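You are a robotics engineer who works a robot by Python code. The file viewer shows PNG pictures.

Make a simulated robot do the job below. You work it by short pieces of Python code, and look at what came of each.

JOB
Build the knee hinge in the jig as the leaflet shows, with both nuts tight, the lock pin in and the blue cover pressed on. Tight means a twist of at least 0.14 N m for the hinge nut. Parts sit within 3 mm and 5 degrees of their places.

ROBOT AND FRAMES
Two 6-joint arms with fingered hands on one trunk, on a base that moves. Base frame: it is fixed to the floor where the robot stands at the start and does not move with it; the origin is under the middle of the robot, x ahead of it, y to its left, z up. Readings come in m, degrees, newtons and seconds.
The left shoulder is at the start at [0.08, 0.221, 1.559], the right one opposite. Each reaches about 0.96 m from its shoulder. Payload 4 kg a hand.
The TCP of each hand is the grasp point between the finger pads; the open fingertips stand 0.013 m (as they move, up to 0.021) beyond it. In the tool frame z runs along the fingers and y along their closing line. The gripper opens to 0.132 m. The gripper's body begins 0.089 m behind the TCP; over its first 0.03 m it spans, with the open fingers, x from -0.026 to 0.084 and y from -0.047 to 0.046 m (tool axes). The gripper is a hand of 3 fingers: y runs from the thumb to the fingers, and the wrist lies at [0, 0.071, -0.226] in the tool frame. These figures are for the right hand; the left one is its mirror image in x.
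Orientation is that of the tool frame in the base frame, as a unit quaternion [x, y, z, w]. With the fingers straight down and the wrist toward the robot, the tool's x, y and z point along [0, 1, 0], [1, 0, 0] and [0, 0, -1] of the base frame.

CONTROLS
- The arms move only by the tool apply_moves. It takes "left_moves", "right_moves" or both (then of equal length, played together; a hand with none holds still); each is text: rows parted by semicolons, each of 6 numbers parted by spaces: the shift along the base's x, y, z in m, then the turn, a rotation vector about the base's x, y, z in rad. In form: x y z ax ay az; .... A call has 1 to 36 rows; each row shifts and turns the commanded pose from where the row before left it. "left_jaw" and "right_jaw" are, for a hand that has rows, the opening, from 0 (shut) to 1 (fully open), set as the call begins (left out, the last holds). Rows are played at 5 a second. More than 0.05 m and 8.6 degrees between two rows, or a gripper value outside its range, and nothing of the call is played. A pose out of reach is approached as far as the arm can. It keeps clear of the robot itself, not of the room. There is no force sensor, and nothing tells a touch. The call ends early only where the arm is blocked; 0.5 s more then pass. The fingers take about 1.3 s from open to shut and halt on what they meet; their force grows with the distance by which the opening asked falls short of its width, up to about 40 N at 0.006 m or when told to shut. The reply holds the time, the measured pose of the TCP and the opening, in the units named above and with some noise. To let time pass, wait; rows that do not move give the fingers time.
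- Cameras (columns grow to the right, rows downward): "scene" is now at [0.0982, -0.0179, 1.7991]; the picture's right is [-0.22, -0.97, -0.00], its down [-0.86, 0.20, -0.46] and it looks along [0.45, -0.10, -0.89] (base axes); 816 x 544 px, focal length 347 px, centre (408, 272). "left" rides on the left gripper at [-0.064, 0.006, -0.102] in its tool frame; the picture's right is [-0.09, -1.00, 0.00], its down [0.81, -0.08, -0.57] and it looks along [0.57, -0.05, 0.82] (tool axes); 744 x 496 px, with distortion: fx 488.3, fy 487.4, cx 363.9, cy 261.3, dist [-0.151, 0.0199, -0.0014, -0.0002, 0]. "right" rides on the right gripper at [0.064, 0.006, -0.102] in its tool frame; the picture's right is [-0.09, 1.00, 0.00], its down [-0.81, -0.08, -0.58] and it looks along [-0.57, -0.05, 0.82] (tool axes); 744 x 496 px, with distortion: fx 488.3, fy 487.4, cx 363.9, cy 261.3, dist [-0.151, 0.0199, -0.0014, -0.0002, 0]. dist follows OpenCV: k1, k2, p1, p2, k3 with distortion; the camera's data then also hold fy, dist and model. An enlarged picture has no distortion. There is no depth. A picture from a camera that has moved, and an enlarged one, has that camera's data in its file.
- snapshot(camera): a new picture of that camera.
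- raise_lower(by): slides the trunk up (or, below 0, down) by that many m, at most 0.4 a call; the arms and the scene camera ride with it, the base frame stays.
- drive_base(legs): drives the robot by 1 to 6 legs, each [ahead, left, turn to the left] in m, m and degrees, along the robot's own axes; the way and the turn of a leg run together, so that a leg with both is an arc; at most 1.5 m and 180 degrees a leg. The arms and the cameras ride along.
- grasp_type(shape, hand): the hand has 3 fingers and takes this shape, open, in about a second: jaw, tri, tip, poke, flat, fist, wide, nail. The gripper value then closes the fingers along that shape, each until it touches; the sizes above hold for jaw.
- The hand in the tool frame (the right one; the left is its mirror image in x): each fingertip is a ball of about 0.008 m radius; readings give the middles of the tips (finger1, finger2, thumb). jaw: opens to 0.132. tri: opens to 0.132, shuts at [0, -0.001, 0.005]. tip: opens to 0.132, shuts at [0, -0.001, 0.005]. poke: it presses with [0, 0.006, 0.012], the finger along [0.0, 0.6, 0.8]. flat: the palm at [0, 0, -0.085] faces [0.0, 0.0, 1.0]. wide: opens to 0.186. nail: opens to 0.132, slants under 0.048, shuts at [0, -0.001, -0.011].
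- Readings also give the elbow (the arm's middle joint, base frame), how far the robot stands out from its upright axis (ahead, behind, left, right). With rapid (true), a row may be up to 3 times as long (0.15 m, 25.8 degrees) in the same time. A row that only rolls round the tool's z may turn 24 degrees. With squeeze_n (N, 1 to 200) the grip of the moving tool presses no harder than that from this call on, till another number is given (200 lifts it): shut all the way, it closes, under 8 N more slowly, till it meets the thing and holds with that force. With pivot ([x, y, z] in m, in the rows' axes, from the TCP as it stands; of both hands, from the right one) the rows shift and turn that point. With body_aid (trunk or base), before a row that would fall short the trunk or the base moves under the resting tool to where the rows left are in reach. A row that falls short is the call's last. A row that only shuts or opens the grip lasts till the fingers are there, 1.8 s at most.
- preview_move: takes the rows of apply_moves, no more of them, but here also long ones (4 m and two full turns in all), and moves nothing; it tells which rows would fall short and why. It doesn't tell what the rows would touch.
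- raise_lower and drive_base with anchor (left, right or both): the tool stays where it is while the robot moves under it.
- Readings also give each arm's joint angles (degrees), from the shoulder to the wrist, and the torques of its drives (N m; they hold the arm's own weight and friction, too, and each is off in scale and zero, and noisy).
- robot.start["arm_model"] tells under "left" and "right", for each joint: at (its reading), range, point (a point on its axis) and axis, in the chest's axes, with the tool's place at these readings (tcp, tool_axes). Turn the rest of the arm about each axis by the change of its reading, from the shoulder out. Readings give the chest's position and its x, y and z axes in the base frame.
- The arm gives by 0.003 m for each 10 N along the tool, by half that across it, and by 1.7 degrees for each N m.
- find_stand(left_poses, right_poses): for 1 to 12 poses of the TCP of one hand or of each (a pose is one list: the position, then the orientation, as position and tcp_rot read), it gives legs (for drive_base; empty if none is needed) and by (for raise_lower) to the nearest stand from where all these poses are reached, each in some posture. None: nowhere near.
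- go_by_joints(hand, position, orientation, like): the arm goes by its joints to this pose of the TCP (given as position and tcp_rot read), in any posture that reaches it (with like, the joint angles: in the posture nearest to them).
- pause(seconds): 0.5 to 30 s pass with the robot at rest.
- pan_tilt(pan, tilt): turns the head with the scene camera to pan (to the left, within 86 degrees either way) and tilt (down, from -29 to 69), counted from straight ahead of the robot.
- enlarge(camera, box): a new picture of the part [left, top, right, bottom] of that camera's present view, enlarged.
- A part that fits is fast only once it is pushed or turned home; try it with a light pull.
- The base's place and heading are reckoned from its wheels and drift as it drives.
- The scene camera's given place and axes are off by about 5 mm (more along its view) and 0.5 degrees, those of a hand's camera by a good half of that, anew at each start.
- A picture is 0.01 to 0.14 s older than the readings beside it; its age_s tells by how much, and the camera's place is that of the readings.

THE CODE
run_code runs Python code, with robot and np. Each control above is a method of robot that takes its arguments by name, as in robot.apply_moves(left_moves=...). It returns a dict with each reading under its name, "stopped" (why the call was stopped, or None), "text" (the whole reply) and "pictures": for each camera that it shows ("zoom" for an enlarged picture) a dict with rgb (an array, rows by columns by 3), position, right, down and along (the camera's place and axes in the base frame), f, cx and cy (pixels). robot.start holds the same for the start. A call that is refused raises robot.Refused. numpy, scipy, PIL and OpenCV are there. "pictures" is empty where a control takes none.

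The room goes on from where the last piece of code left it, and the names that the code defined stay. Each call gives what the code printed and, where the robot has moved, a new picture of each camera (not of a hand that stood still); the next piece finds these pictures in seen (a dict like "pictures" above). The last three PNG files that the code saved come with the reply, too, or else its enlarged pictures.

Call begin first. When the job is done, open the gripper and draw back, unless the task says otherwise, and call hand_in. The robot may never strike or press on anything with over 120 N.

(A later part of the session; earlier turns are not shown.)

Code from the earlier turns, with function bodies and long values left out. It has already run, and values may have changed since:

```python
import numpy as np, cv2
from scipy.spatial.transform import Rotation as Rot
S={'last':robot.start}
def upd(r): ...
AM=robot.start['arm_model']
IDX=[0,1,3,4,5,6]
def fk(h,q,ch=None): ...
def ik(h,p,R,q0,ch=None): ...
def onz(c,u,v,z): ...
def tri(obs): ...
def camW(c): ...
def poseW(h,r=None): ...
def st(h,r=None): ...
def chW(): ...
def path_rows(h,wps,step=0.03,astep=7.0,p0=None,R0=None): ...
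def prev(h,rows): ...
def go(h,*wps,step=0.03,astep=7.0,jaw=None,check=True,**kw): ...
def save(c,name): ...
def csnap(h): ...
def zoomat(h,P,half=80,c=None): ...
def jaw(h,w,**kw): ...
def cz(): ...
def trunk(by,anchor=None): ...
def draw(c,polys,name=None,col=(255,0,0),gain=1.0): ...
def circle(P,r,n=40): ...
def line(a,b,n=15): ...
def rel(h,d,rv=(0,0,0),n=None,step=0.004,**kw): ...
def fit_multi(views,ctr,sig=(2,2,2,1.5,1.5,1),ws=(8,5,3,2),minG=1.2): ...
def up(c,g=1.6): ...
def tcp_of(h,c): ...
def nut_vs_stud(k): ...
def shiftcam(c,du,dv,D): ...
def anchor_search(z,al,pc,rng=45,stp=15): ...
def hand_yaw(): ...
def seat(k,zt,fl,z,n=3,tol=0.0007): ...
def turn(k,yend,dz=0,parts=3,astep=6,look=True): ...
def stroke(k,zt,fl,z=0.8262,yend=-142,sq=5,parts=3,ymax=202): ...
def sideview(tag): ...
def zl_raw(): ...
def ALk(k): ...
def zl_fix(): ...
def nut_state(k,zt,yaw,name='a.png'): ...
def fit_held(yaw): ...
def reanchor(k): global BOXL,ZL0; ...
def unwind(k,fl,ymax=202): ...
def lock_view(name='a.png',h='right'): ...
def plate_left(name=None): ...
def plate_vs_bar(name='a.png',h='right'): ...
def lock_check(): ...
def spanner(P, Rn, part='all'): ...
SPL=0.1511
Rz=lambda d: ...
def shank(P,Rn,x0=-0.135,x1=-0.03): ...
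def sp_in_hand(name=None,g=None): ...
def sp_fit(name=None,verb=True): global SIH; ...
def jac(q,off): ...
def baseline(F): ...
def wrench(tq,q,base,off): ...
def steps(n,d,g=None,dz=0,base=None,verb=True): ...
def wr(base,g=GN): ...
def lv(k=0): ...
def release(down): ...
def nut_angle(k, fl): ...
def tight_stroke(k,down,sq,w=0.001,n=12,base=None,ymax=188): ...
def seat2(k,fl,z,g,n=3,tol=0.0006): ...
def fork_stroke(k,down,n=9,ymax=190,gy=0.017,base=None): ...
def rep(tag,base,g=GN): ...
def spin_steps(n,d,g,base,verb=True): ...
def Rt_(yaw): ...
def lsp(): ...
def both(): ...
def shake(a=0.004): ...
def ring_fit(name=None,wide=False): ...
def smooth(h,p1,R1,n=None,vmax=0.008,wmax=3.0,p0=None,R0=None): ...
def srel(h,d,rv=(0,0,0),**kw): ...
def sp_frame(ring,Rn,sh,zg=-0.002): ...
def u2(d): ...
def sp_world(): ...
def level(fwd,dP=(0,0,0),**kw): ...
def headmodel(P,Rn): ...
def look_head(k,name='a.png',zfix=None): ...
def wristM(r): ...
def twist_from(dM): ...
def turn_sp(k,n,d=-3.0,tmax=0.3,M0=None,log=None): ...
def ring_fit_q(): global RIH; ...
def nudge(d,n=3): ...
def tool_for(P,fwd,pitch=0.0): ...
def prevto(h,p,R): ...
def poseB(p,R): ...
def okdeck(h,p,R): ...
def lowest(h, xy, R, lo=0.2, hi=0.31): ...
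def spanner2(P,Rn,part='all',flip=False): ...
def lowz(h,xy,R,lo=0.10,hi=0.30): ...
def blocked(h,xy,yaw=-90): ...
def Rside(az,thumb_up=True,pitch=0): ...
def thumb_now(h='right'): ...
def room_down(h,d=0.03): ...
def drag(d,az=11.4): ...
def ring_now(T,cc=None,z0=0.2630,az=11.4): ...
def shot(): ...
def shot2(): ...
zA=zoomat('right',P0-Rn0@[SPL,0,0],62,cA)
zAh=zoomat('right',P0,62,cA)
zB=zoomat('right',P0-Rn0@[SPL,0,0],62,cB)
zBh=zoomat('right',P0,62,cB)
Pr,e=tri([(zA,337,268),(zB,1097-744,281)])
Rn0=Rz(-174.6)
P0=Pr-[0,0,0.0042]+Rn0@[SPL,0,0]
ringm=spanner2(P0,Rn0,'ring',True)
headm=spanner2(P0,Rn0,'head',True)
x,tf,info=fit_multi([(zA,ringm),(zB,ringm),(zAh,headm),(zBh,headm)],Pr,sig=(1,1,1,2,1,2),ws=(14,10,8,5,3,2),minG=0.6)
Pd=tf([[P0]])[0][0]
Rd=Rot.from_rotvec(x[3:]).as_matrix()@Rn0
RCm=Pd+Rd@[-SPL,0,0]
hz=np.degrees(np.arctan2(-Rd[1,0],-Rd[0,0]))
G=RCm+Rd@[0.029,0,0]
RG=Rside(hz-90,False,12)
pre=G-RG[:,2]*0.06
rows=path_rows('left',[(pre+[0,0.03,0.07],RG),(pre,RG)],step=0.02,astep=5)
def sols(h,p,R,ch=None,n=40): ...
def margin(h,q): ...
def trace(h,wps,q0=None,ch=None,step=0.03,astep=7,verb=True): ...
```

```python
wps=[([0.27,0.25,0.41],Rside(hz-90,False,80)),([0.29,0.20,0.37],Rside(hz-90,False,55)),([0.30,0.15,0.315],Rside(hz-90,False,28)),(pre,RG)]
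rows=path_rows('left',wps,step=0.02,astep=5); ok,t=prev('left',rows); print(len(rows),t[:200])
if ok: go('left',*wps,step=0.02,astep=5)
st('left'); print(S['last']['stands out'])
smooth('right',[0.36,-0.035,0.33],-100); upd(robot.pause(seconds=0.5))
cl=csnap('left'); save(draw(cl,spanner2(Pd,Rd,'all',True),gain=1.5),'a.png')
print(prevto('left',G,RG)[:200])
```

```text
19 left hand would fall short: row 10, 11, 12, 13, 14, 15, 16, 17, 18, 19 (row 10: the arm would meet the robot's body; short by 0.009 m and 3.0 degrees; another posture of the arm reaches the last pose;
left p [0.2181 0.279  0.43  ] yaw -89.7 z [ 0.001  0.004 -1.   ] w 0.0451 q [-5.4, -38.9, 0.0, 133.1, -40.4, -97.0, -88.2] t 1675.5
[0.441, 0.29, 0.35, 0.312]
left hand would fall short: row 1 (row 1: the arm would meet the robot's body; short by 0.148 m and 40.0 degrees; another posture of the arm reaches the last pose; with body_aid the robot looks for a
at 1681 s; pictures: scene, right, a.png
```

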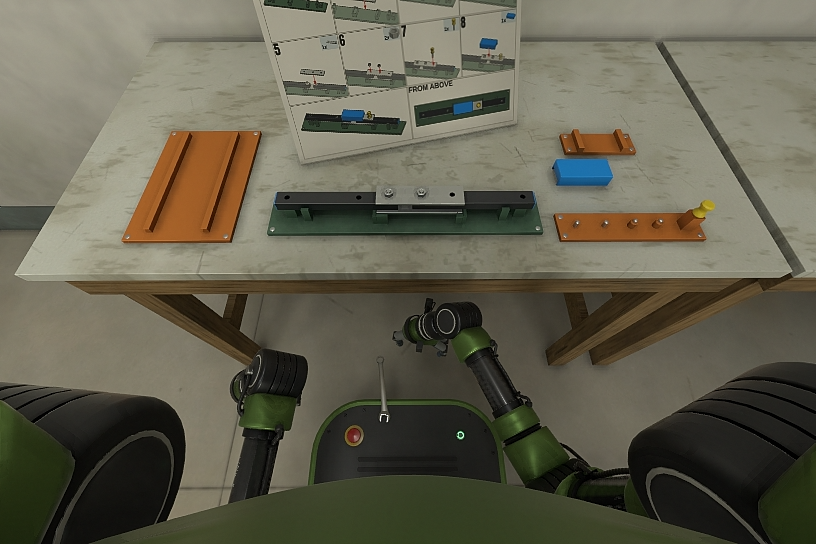

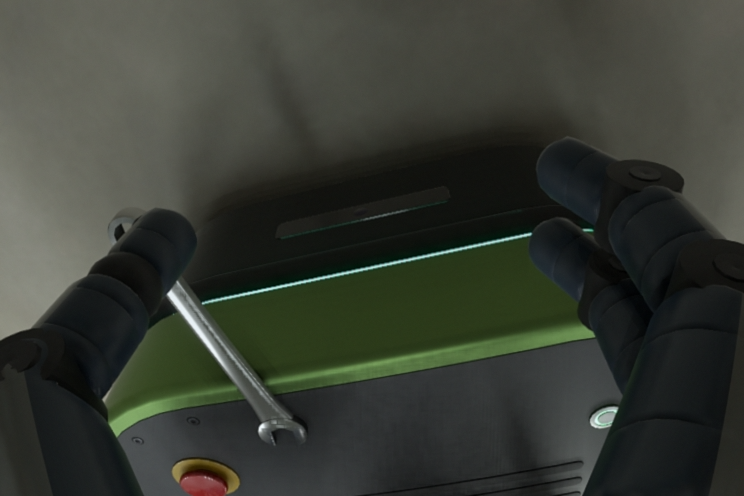

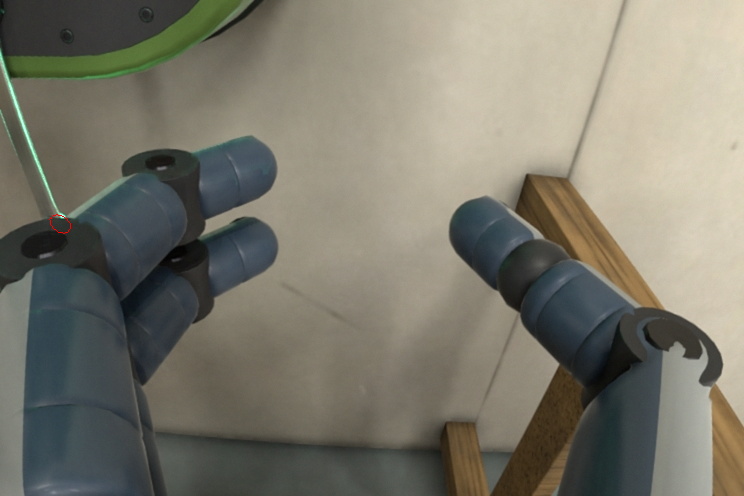

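```python
def bywrist(Wp,R): return np.array(Wp)-R@[0,0.071,-0.226],R
Wpre=pre+RG@[0,0.071,-0.226]; print(Wpre)
for name,wps in {
 'A':[bywrist([0.27,0.23,0.60],Rside(hz-90,False,80)),bywrist([0.29,0.24,0.52],Rside(hz-90,False,55)),bywrist([0.30,0.28,0.43],Rside(hz-90,False,25)),(pre,RG)],
 'B':[bywrist([0.27,0.23,0.60],Rside(hz-90,False,80)),bywrist([0.31,0.24,0.52],Rside(hz-90,False,55)),bywrist([0.32,0.28,0.43],Rside(hz-90,False,25)),(pre+[0.02,-0.015,0],RG)]}.items():
    rows=path_rows('left',wps,step=0.02,astep=5); ok,t=prev('left',rows); print(name,len(rows),t[:200]); print([np.round(w[0],3) for w in wps])
    if name=='A': _=trace('left',wps,step=0.04,astep=10)
```

```text
[0.2854 0.3364 0.3849]
A 20 every row is in reach
left fingertips at the last pose, as now bent (base frame): [[0.492, 0.009, 0.298], [0.515, 0.003, 0.298], [0.507, 0.019, 0.239]]
[array([0.267, 0.261, 0.365]), array([0.297, 0.169, 0.294]), array([0.318, 0.106, 0.27 ]), array([0.307, 0.131, 0.268])]
[ -2. -36.   0. 129. -37. -95. -88.] 0.0000 elbow [-0.11  0.23  0.66] wrist [0.24 0.22 0.64]
[  0. -33.   0. 124. -33. -94. -87.] 0.0000 elbow [-0.09  0.22  0.65] wrist [0.25 0.22 0.62]
[  2. -30.   0. 119. -30. -92. -86.] 0.0000 elbow [-0.07  0.22  0.64] wrist [0.27 0.23 0.6 ]
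[  3. -28.   0. 115. -22. -88. -86.] 0.0000 elbow [-0.06  0.22  0.64] wrist [0.28 0.23 0.58]
[  4. -26.   0. 109. -14. -84. -86.] 0.0000 elbow [-0.05  0.22  0.63] wrist [0.28 0.24 0.55]
[  5. -24.   0. 102.  -5. -79. -87.] 0.0000 elbow [-0.04  0.21  0.63] wrist [0.29 0.24 0.52]
[  9. -22.   0.  97.   5. -75. -94.] 0.0000 elbow [-0.02  0.21  0.62] wrist [0.29 0.26 0.5 ]
[  13.  -19.    0.   89.   16.  -72. -101.] 0.0000 elbow [-0.01  0.21  0.62] wrist [0.3  0.27 0.47]
[  15.  -16.    0.   80.   26.  -70. -109.] 0.0000 elbow [0.02 0.21 0.61] wrist [0.3  0.28 0.43]
[  22.  -13.    0.   74.   32.  -73. -119.] 0.0000 elbow [0.03 0.21 0.61] wrist [0.29 0.31 0.41]
[  29.  -10.    0.   66.   36.  -76. -128.] 0.0000 elbow [0.06 0.21 0.61] wrist [0.29 0.34 0.38]
B 21 every row is in reach
left fingertips at the last pose, as now bent (base frame): [[0.505, -0.012, 0.298], [0.528, -0.019, 0.298], [0.52, -0.002, 0.239]]
[array([0.267, 0.261, 0.365]), array([0.317, 0.169, 0.294]), array([0.338, 0.106, 0.27 ]), array([0.327, 0.116, 0.268])]
at 1681 s; pictures: scene
```

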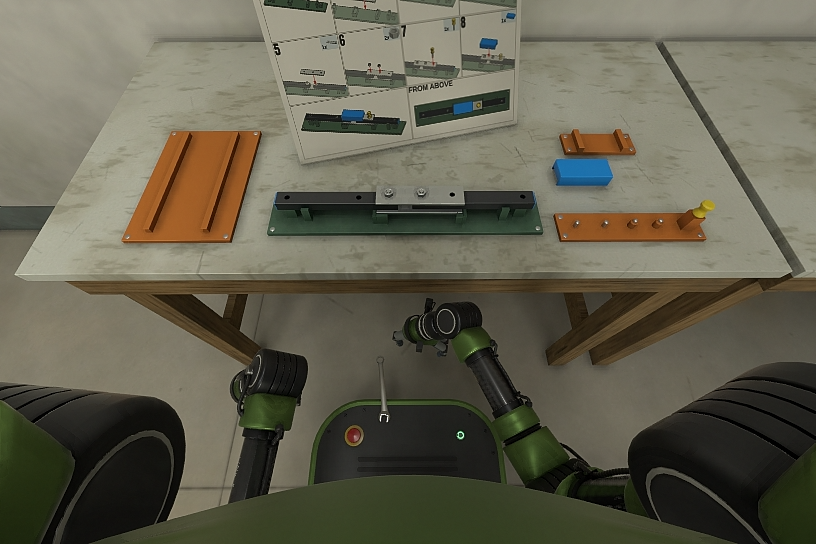

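```python
wps=[bywrist([0.27,0.23,0.60],Rside(hz-90,False,80)),bywrist([0.29,0.24,0.52],Rside(hz-90,False,55)),bywrist([0.30,0.29,0.43],Rside(hz-90,False,25)),(pre,RG)]
go('left',*wps,step=0.015,astep=4)
st('left'); print(S['last']['stands out']); upd(robot.pause(seconds=0.5))
cl=csnap('left'); save(draw(cl,spanner2(Pd,Rd,'all',True)+[line(RCm,Pd,20)],gain=1.5),'a.png')
print(prevto('left',G,RG)[:200])
```

```text
left p [0.3074 0.13   0.2697] yaw -84.3 z [ 0.1   -0.974 -0.204] w 0.0455 q [29.5, -9.9, 0.0, 65.7, 35.8, -76.1, -128.6] t 1686.5
[0.448, 0.29, 0.404, 0.315]
every row is in reach
left fingertips at the last pose, as now bent (base frame): [[0.476, -0.046, 0.284], [0.499, -0.053, 0.284], [0.491, -0.036, 0.225]]
at 1687 s; pictures: scene, left, a.png
```

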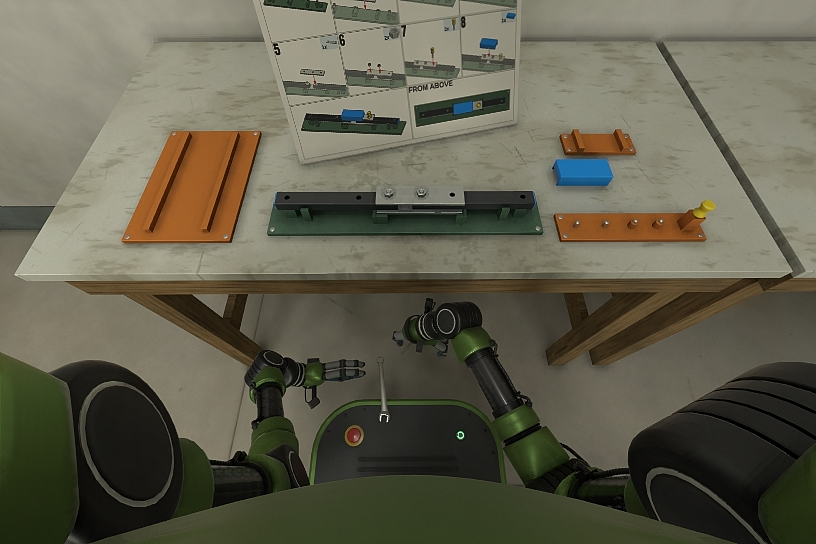

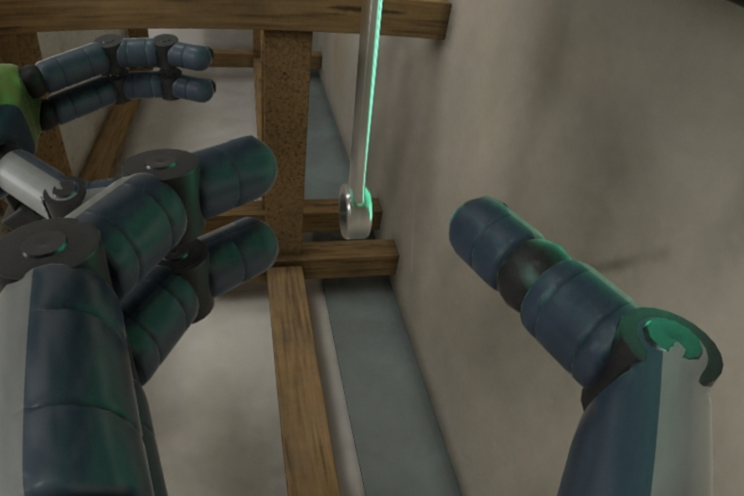

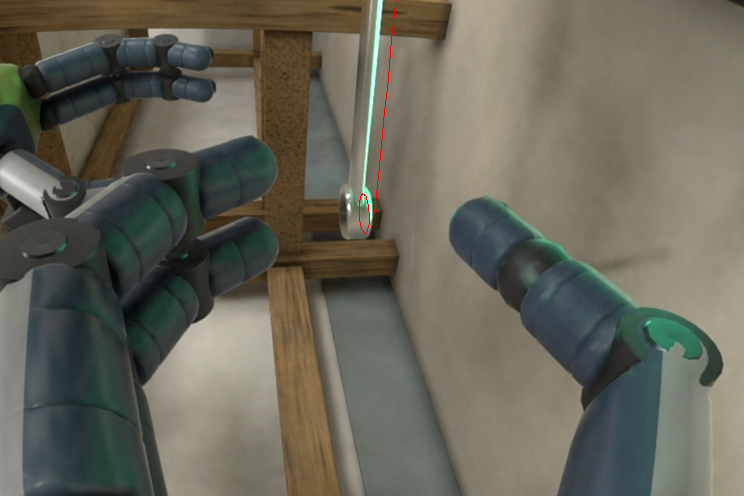

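```python
Rg=onz(cl,346,213,0.263); 
za=zoomat('left',RCm+[0,0,0.008],62,cl)
srel('left',RG[:,2]*0.025+[0,0,0.004],vmax=0.004); upd(robot.pause(seconds=0.5)); cl2=csnap('left'); zb=zoomat('left',RCm+[0,0,0.008],62,cl2)
srel('left',u2(hz)*0.03,vmax=0.004); upd(robot.pause(seconds=0.5)); cl3=csnap('left'); zc=zoomat('left',RCm+[0,0,0.008],62,cl3)
srel('left',-u2(hz)*0.03,vmax=0.004); upd(robot.pause(seconds=0.5))
save(np.vstack([np.hstack([za['rgb'],zb['rgb']]),np.hstack([zc['rgb'],zc['rgb']*0])]),'a.png'); st('left')
```

```text
left p [0.3112 0.1065 0.2678] yaw -84.2 z [ 0.1   -0.973 -0.206] w 0.0455 q [23.8, -10.9, 0.0, 66.4, 37.9, -73.0, -125.0] t 1696.3
at 1696 s; pictures: scene, left, a.png
```

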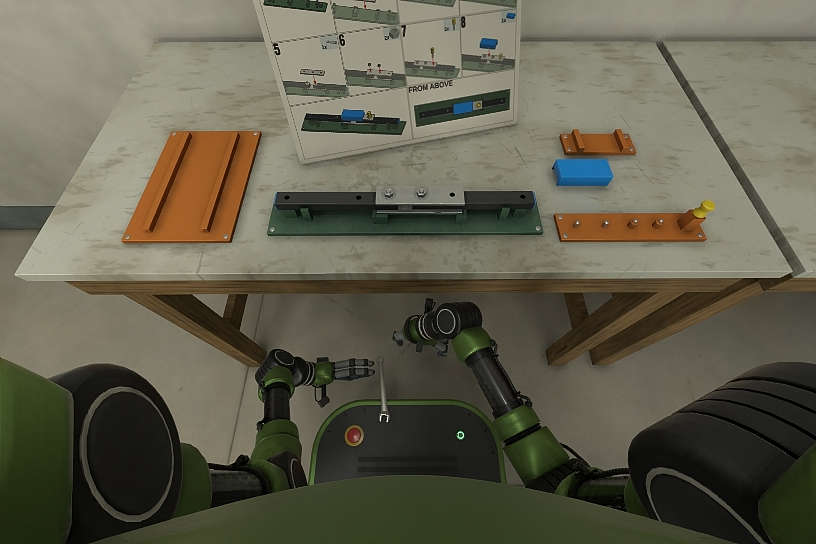

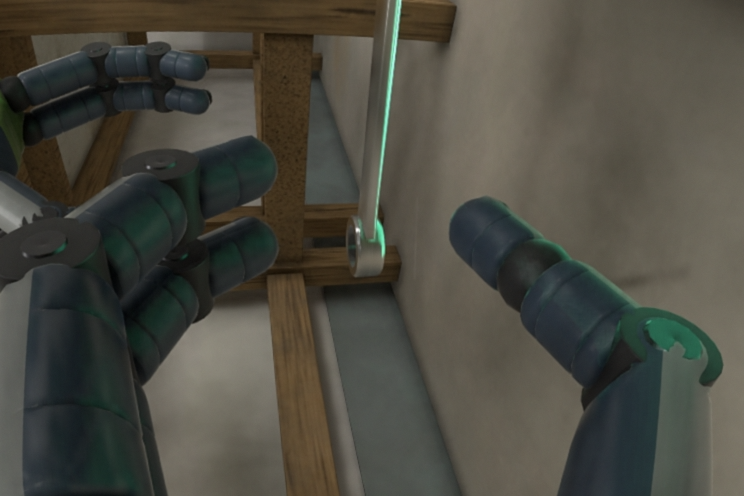

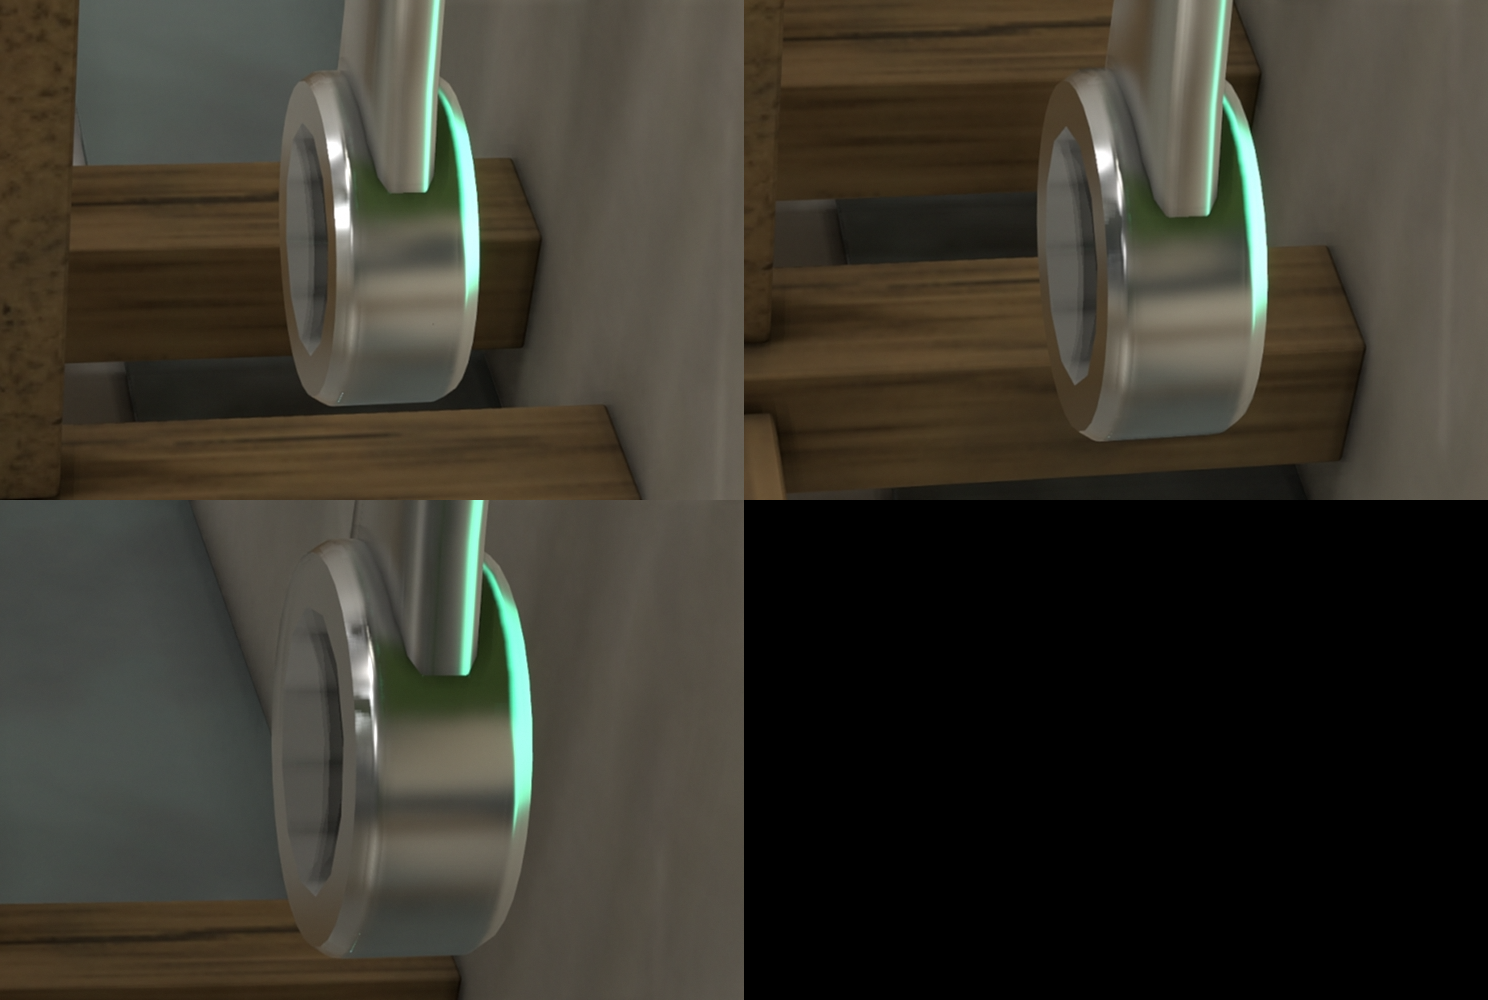

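```python
RL,e=tri([(za,380,238),(zb,408,255),(zc,402,248)]); print(RL,e,'vs right',RCm)
GL=RL-u2(hz)*0.029+[0,0,0.0005]
tgt=GL-RG[:,2]*0.004
def cam_tcp(h): return tcp_of(h,csnap(h))
p,R=cam_tcp('left'); print(p,poseW('left')[0],tgt)
jaw('left',0.03)
srel('left',tgt-p,vmax=0.003); upd(robot.pause(seconds=0.5)); p,R=cam_tcp('left'); print('err',((tgt-p)*1000).round(1))
cl=csnap('left'); print('ring in tool',(R.T@(RL-p)*1000).round(1))
save(draw(cl,[line(RL,RL-u2(hz)*0.08,20),circle(RL,0.0105,30)],gain=1.5),'a.png')
smooth('right',[0.375,0.0,0.335],-100); upd(robot.pause(seconds=0.5)); save(zoomat('right',GL,130),'b.png')
zs=camW(robot.enlarge(camera='scene',box=[330,335,440,408])['pictures']['zoom']); save(zs,'c.png')
```

```text
[0.3387 0.0794 0.2598] [0.98, 0.7, 0.41] vs right [0.3415 0.0758 0.2521]
[0.3093 0.1052 0.2678] [0.3112 0.1065 0.2678] [0.3094 0.0803 0.2611]
err [-0.1  0.8 -1. ]
ring in tool [29.  -1.6  3.6]
at 1704 s; pictures: scene, right, left, a.png, b.png, c.png
```

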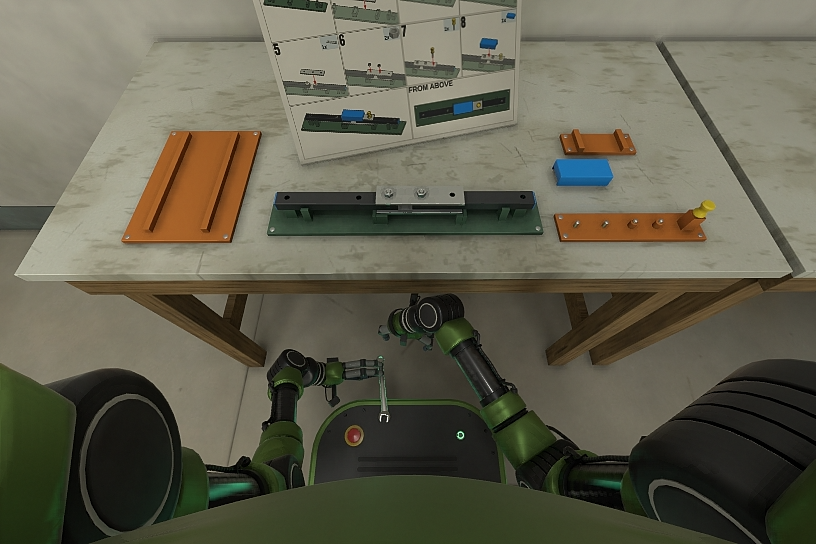

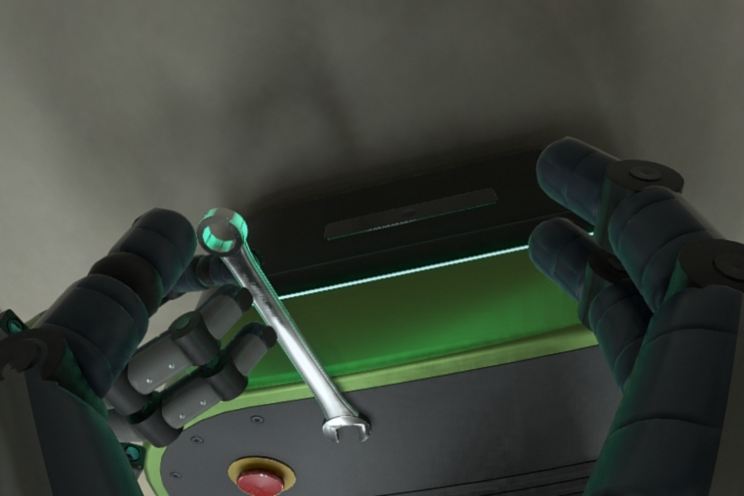

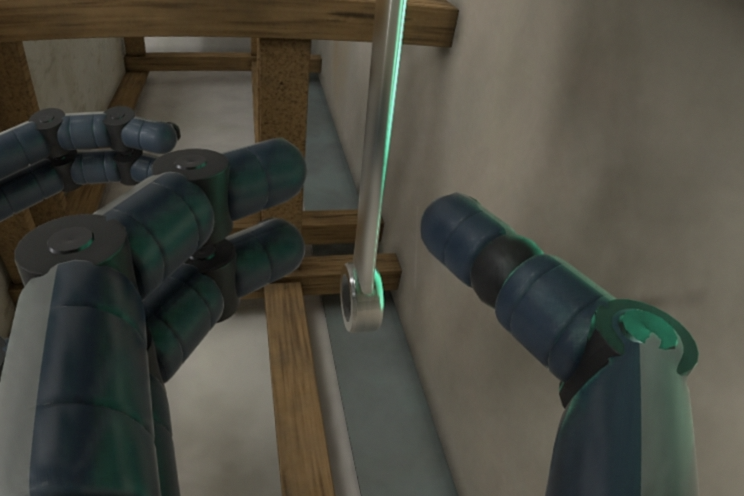

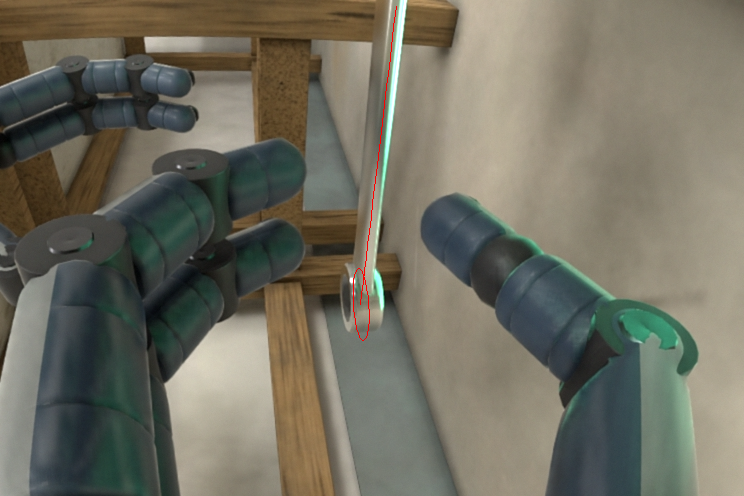

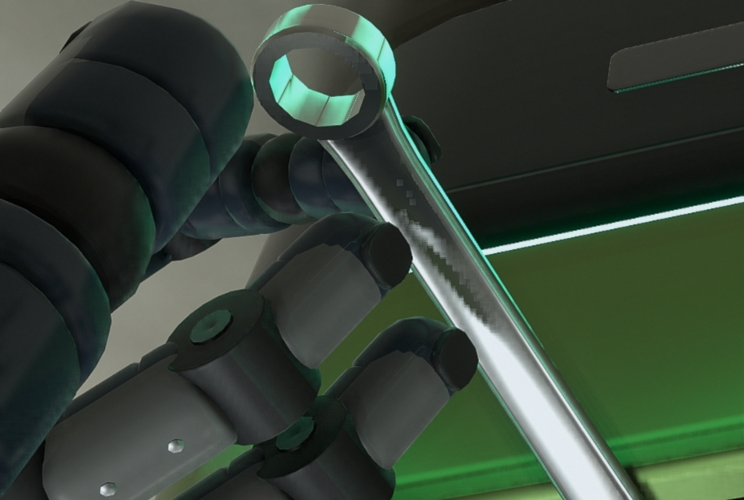

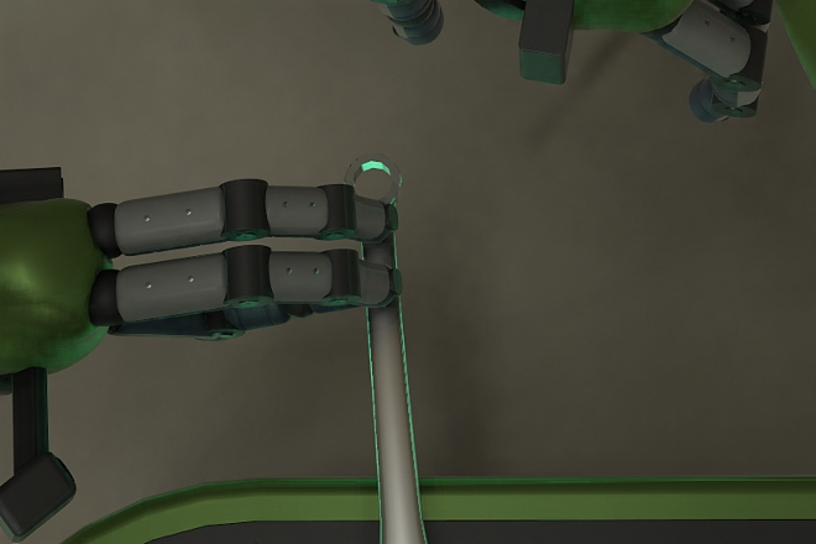

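```python
zr=zoomat('right',GL,130)
Ng1,e1=tri([(zr,385,255),(zs,392,217)]); Ng2,e2=tri([(zr,456,360),(zs,396,282)]); Rr,e3=tri([(zr,320,85),(zs,373,181)])
p,R=cam_tcp('left'); print(e1,e2,e3); print('nails-ring in tool',(R.T@(Ng1-Rr)*1000).round(1),(R.T@(Ng2-Rr)*1000).round(1)); print(S['last']['left_fingertips'])
print('nails in tool',(R.T@(Ng1-p)*1000).round(1),(R.T@(Ng2-p)*1000).round(1),'ring top',(R.T@(Rr-p)*1000).round(1))
cl=csnap('left'); zd=zoomat('left',RL,62,cl)
balls=[p+R@np.array(t) for t in S['last']['left_fingertips']]
def ballc(c,B,r=0.008):
    d=B-c['position']; d/=np.linalg.norm(d); a=np.cross(d,[0.3,0.5,0.8]); a/=np.linalg.norm(a); b=np.cross(d,a); t=np.linspace(0,2*np.pi,30); return B+r*(np.outer(np.cos(t),a)+np.outer(np.sin(t),b))
save(np.hstack([draw(zr,[ballc(zr,B) for B in balls]+[circle(RL+[0,0,0.0042],0.0075,30)],gain=2),draw(zd,[circle(RL+[0,0,s*0.0033],0.0109,30) for s in (1,-1)],gain=1.3)]),'a.png')
save(draw(zs,[ballc(zs,B) for B in balls]+[circle(RL+[0,0,0.0042],0.0075,30)],gain=2),'b.png')
```

```text
[0.6, 0.6] [0.27, 0.27] [0.38, 0.38]
nails-ring in tool [-20.   25.5   1.9] [-43.8  26.2   1.8]
[[-0.0123, 0.0234, 0.005], [0.0121, 0.0219, 0.0057], [-0.0002, -0.0245, 0.0037]]
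nails in tool [ 9.1 17.4  9.2] [-14.6  18.1   9.1] ring top [29.2 -8.1  7.3]
at 1704 s; pictures: a.png, b.png
```

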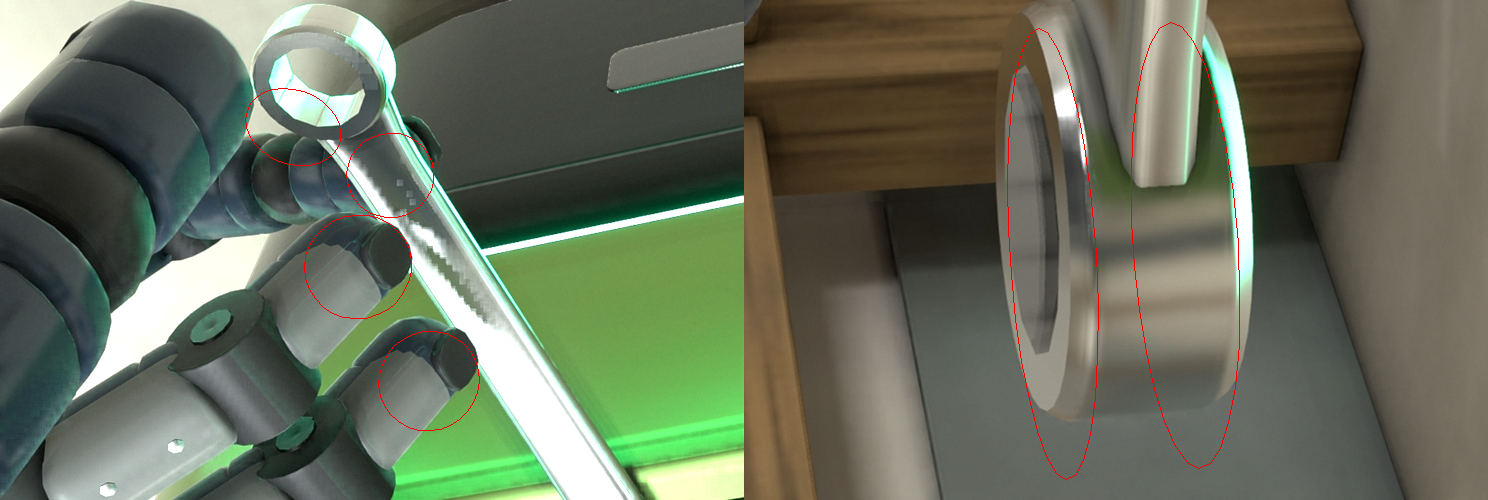

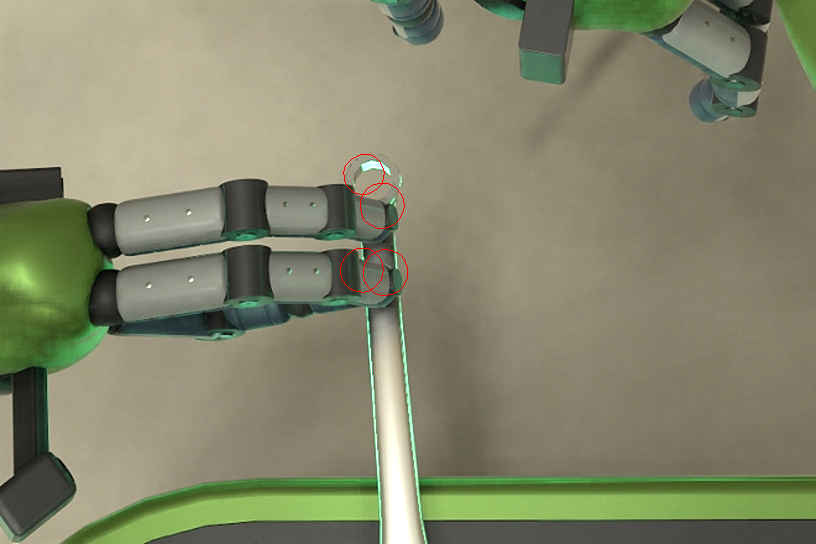

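```python
srel('left',RG@[0.003,0,0.0065],vmax=0.002); upd(robot.pause(seconds=0.5)); jaw('left',0.016)
zr=zoomat('right',GL,130); zs=camW(robot.enlarge(camera='scene',box=[345,340,425,393])['pictures']['zoom'])
cl=csnap('left'); p,R=tcp_of('left',cl); Q=p+R@[0.030,-0.002,0.004]; zd=zoomat('left',Q,62,cl)
save(np.hstack([up(zr,2),draw(zd,[circle(Q+[0,0,s*0.0033],0.0104,30) for s in (1,-1)],gain=1.3)]),'a.png'); save(up(zs,2),'b.png'); print(S['last']['left_fingertips'])
```

```text
[[-0.0116, 0.0148, 0.0054], [0.0112, 0.0149, 0.0046], [0.0003, -0.0157, 0.0042]]
at 1707 s; pictures: scene, left, a.png, b.png
```

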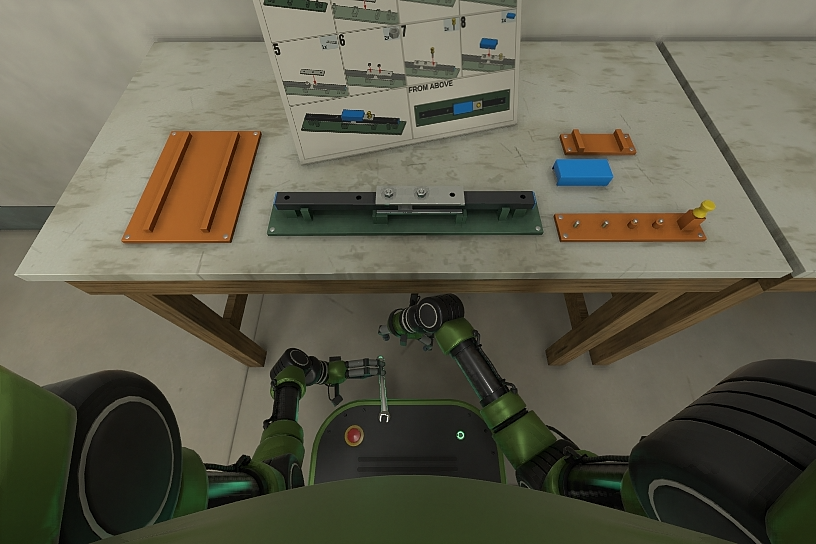

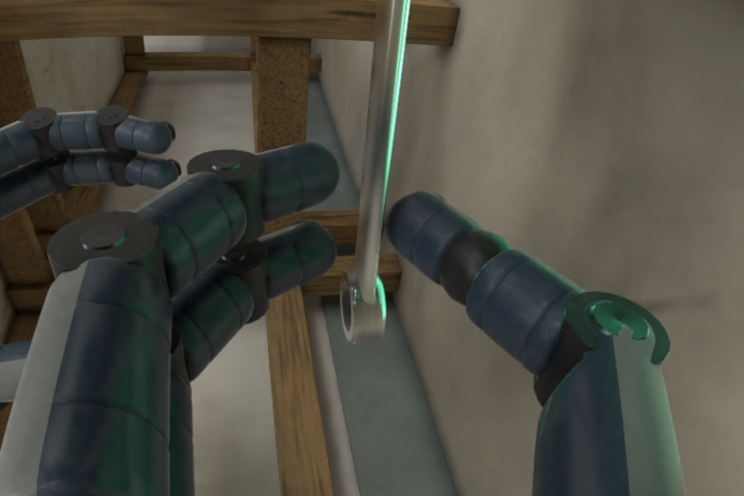

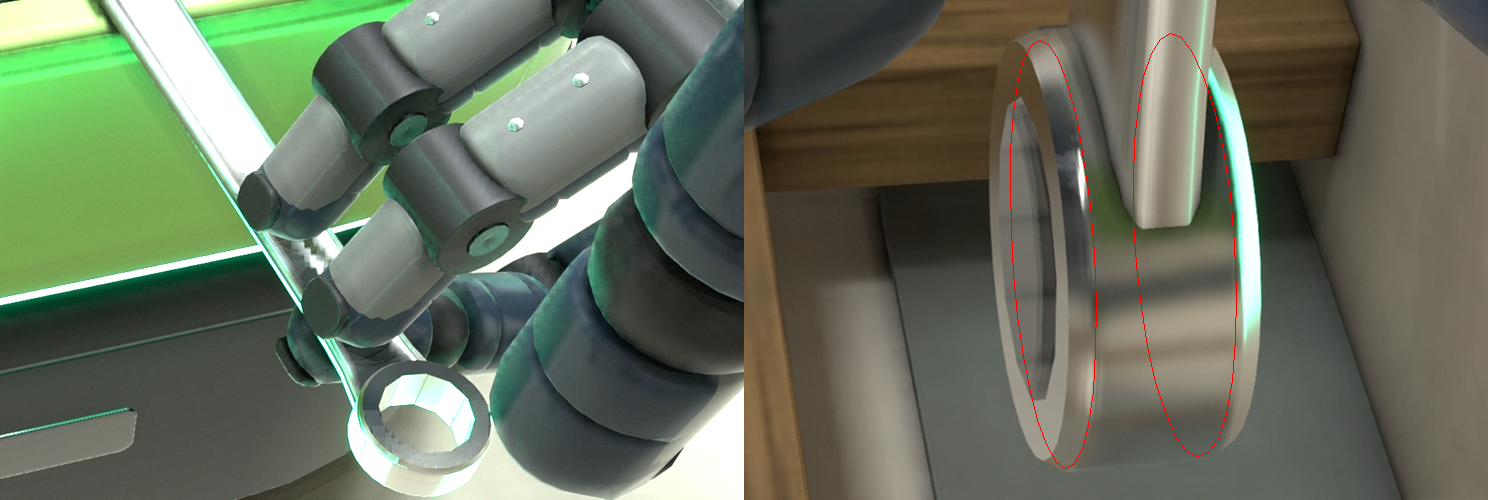

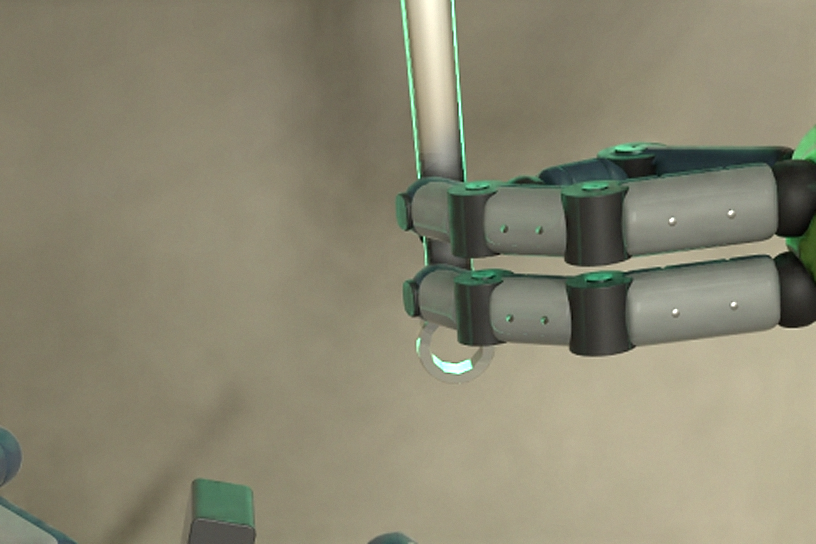

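```python
def tips(h): r=S['last']; print(h,r[h+'_width'],r[h+'_fingertips'])
jaw('left',0.0,squeeze_n=6); upd(robot.pause(seconds=0.7)); tips('left'); a=csnap('left')['rgb']
jaw('left',0.0,squeeze_n=14); upd(robot.pause(seconds=0.7)); tips('left'); b=csnap('left')['rgb']
save(np.hstack([a,b]),'a.png'); save(up(zoomat('right',GL,130),2)[::-1,::-1],'b.png')
```

```text
left 0.0003 [[-0.0118, 0.0077, 0.0056], [0.012, 0.0083, 0.0056], [0.0003, -0.0078, 0.0044]]
left 0.0002 [[-0.0122, 0.008, 0.0056], [0.0117, 0.008, 0.0055], [0.0001, -0.0087, 0.0033]]
at 1710 s; pictures: scene, left, a.png, b.png
```

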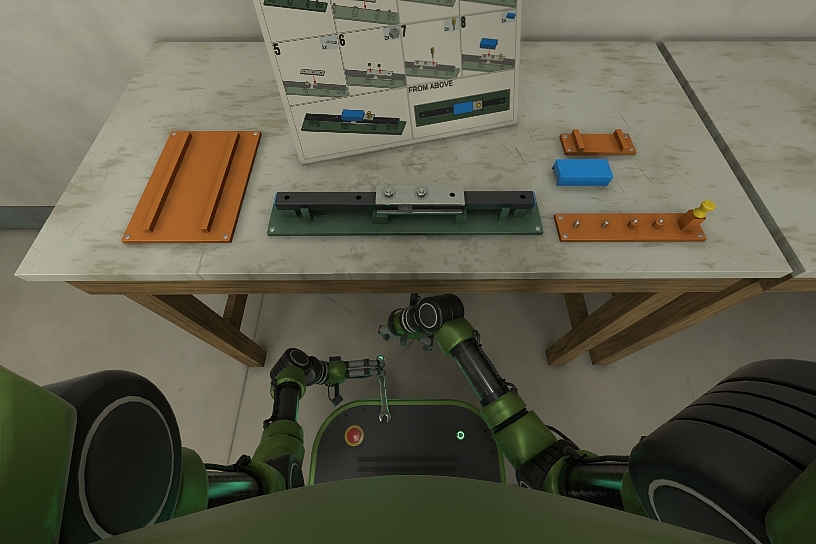

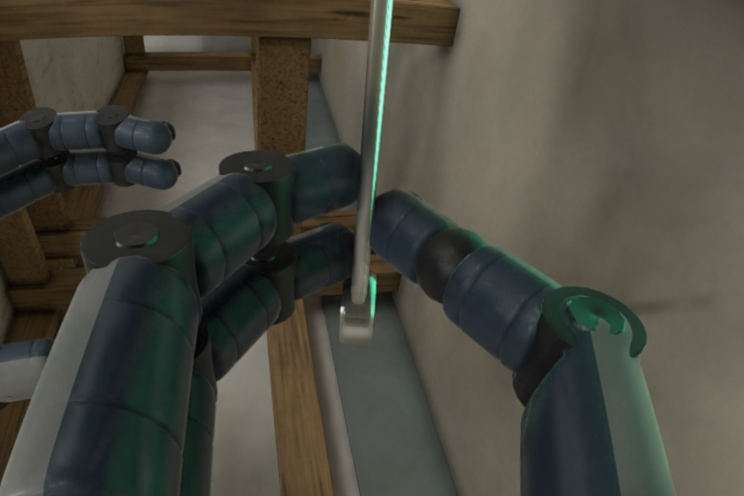

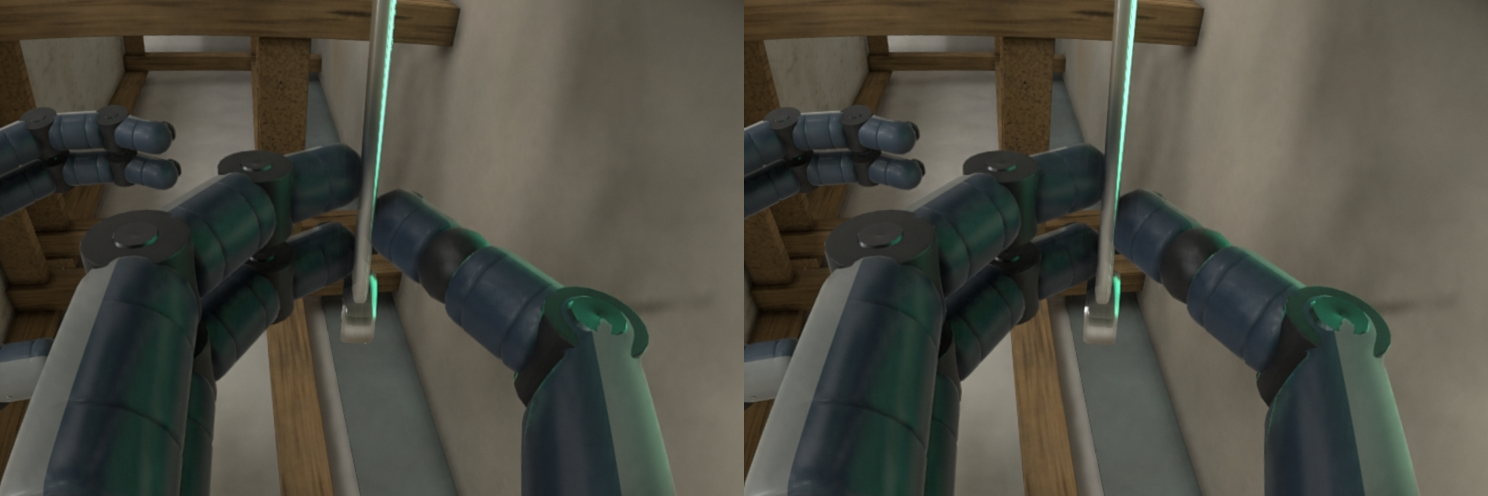

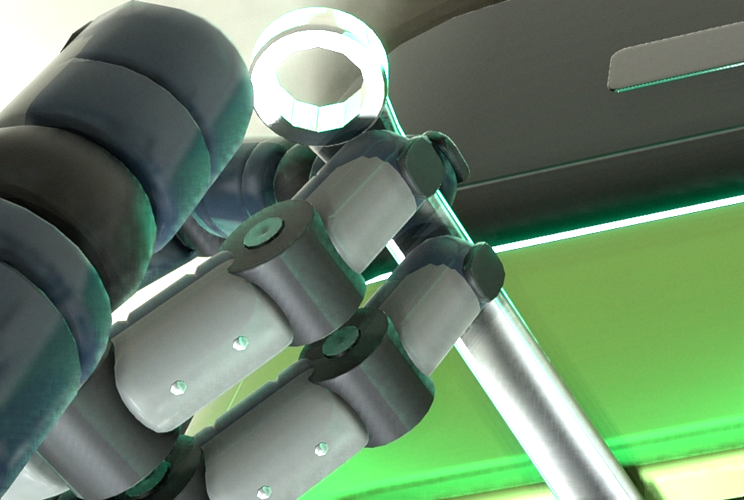

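```python
jaw('left',0.0,squeeze_n=20); tips('left')
rel('left',[0,0,0.008],n=6); a=csnap('left')['rgb']; ar=csnap('right')['rgb']; tips('left')
rel('left',[0,0,0.010],n=6); upd(robot.pause(seconds=2)); b=csnap('left')['rgb']; br=csnap('right')['rgb']; tips('left')
save(np.vstack([np.hstack([a,b]),np.hstack([ar,br])]),'a.png')
```

```text
left 0.0007 [[-0.0122, 0.008, 0.0056], [0.0117, 0.008, 0.0055], [-0.0008, -0.0072, 0.0035]]
left 0.0006 [[-0.0117, 0.0072, 0.0052], [0.0117, 0.008, 0.0055], [-0.0008, -0.0072, 0.0035]]
left 0.0006 [[-0.0117, 0.0072, 0.0052], [0.0117, 0.008, 0.0055], [-0.0008, -0.0072, 0.0035]]
at 1716 s; pictures: scene, left, a.png
```

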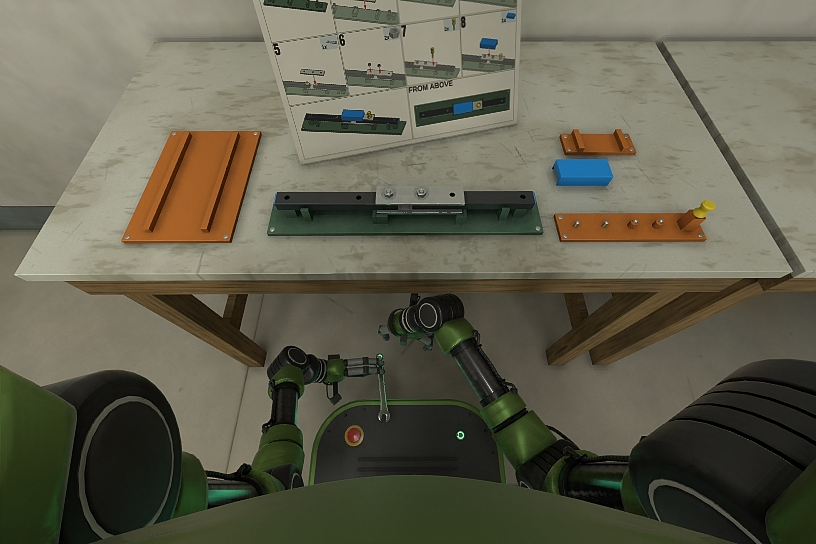

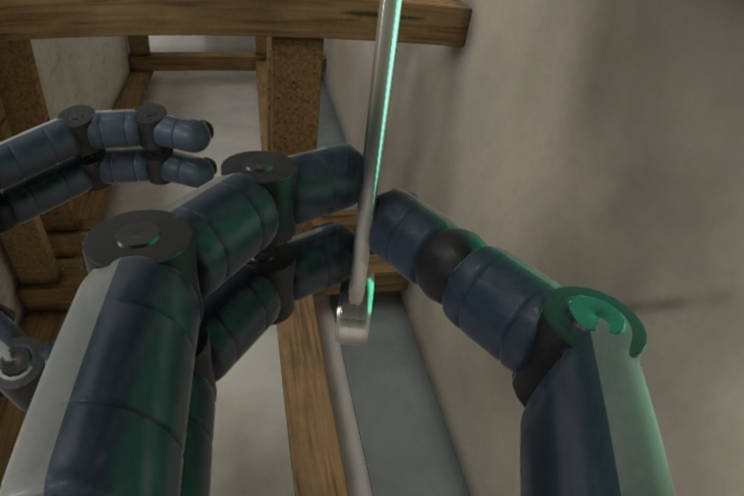

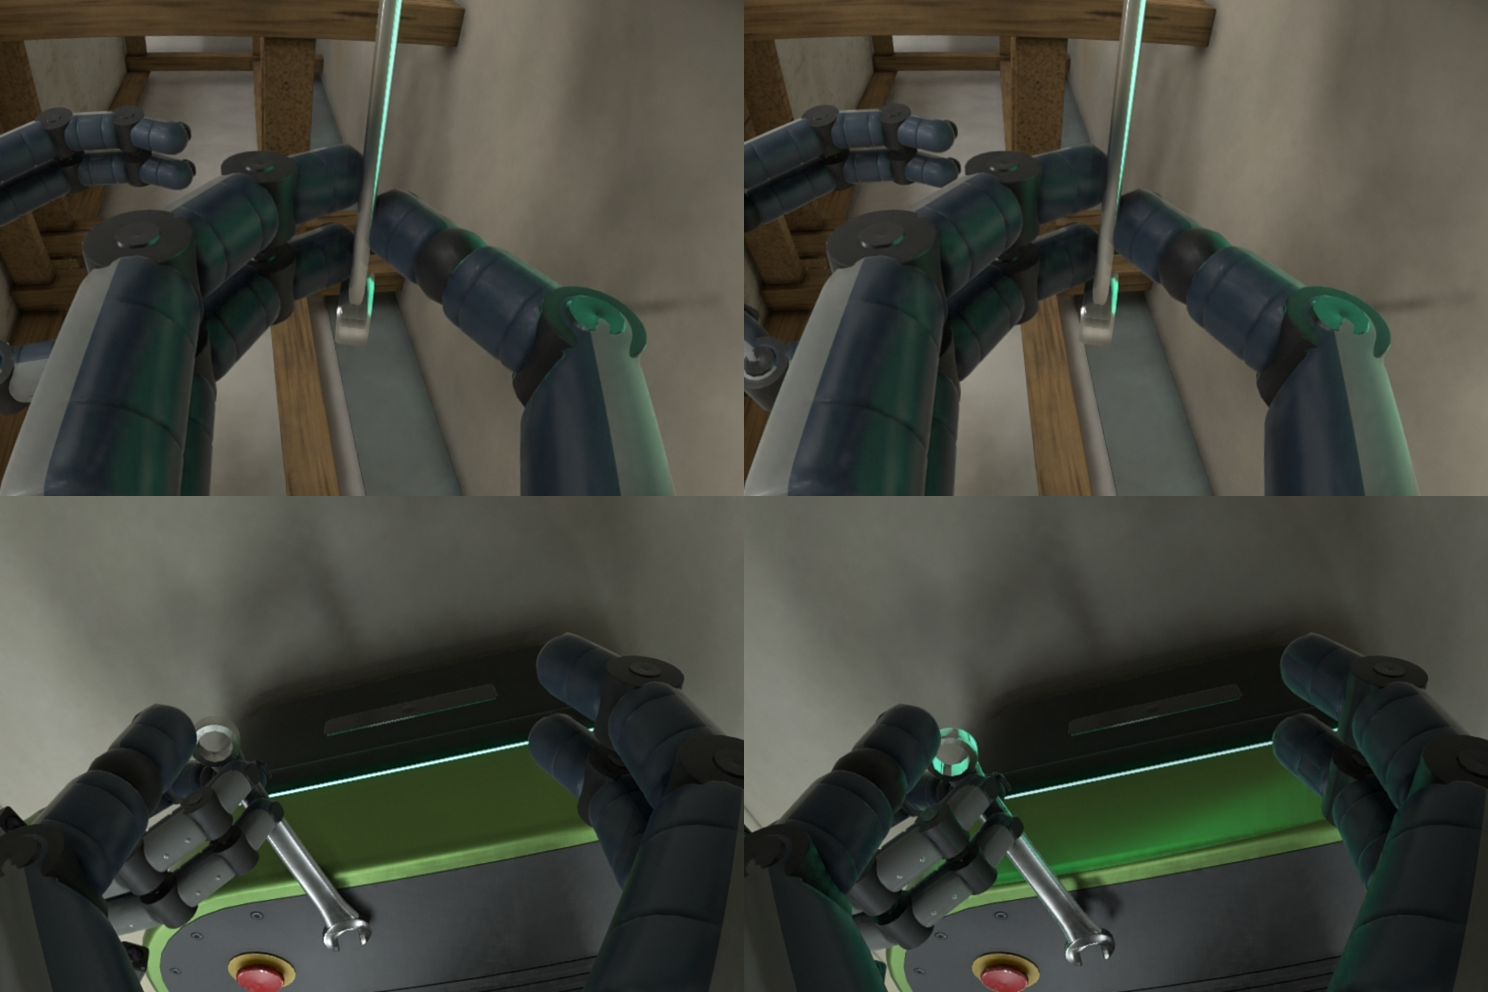

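```python
srel('left',[0,0,0.03],vmax=0.006)
smooth('right',[0.34,-0.12,0.35],-90,vmax=0.015); smooth('right',[0.21,-0.15,0.37],-85,vmax=0.015)
p,R=poseW('left'); smooth('left',[0.275,0.04,0.335],R,vmax=0.006); st('left'); st('right'); tips('left'); print(S['last']['stands out'],S['ok'])
```

```text
left p [0.275  0.0386 0.335 ] yaw -84.6 z [ 0.102 -0.974 -0.205] w 0.0004 q [8.1, -24.6, 0.0, 90.0, 40.4, -72.0, -107.3] t 1728.0
right p [ 0.2113 -0.1498  0.3724] yaw -85.0 z [-0.008  0.006 -1.   ] w 0.0894 q [0.2, -37.5, 0.0, 122.4, 40.2, -90.0, 82.8] t 1728.0
left 0.0004 [[-0.0117, 0.0072, 0.0052], [0.0117, 0.008, 0.0055], [-0.0001, -0.0097, 0.0045]]
[0.308, 0.29, 0.31, 0.293] True
at 1728 s; pictures: scene, right, left
```

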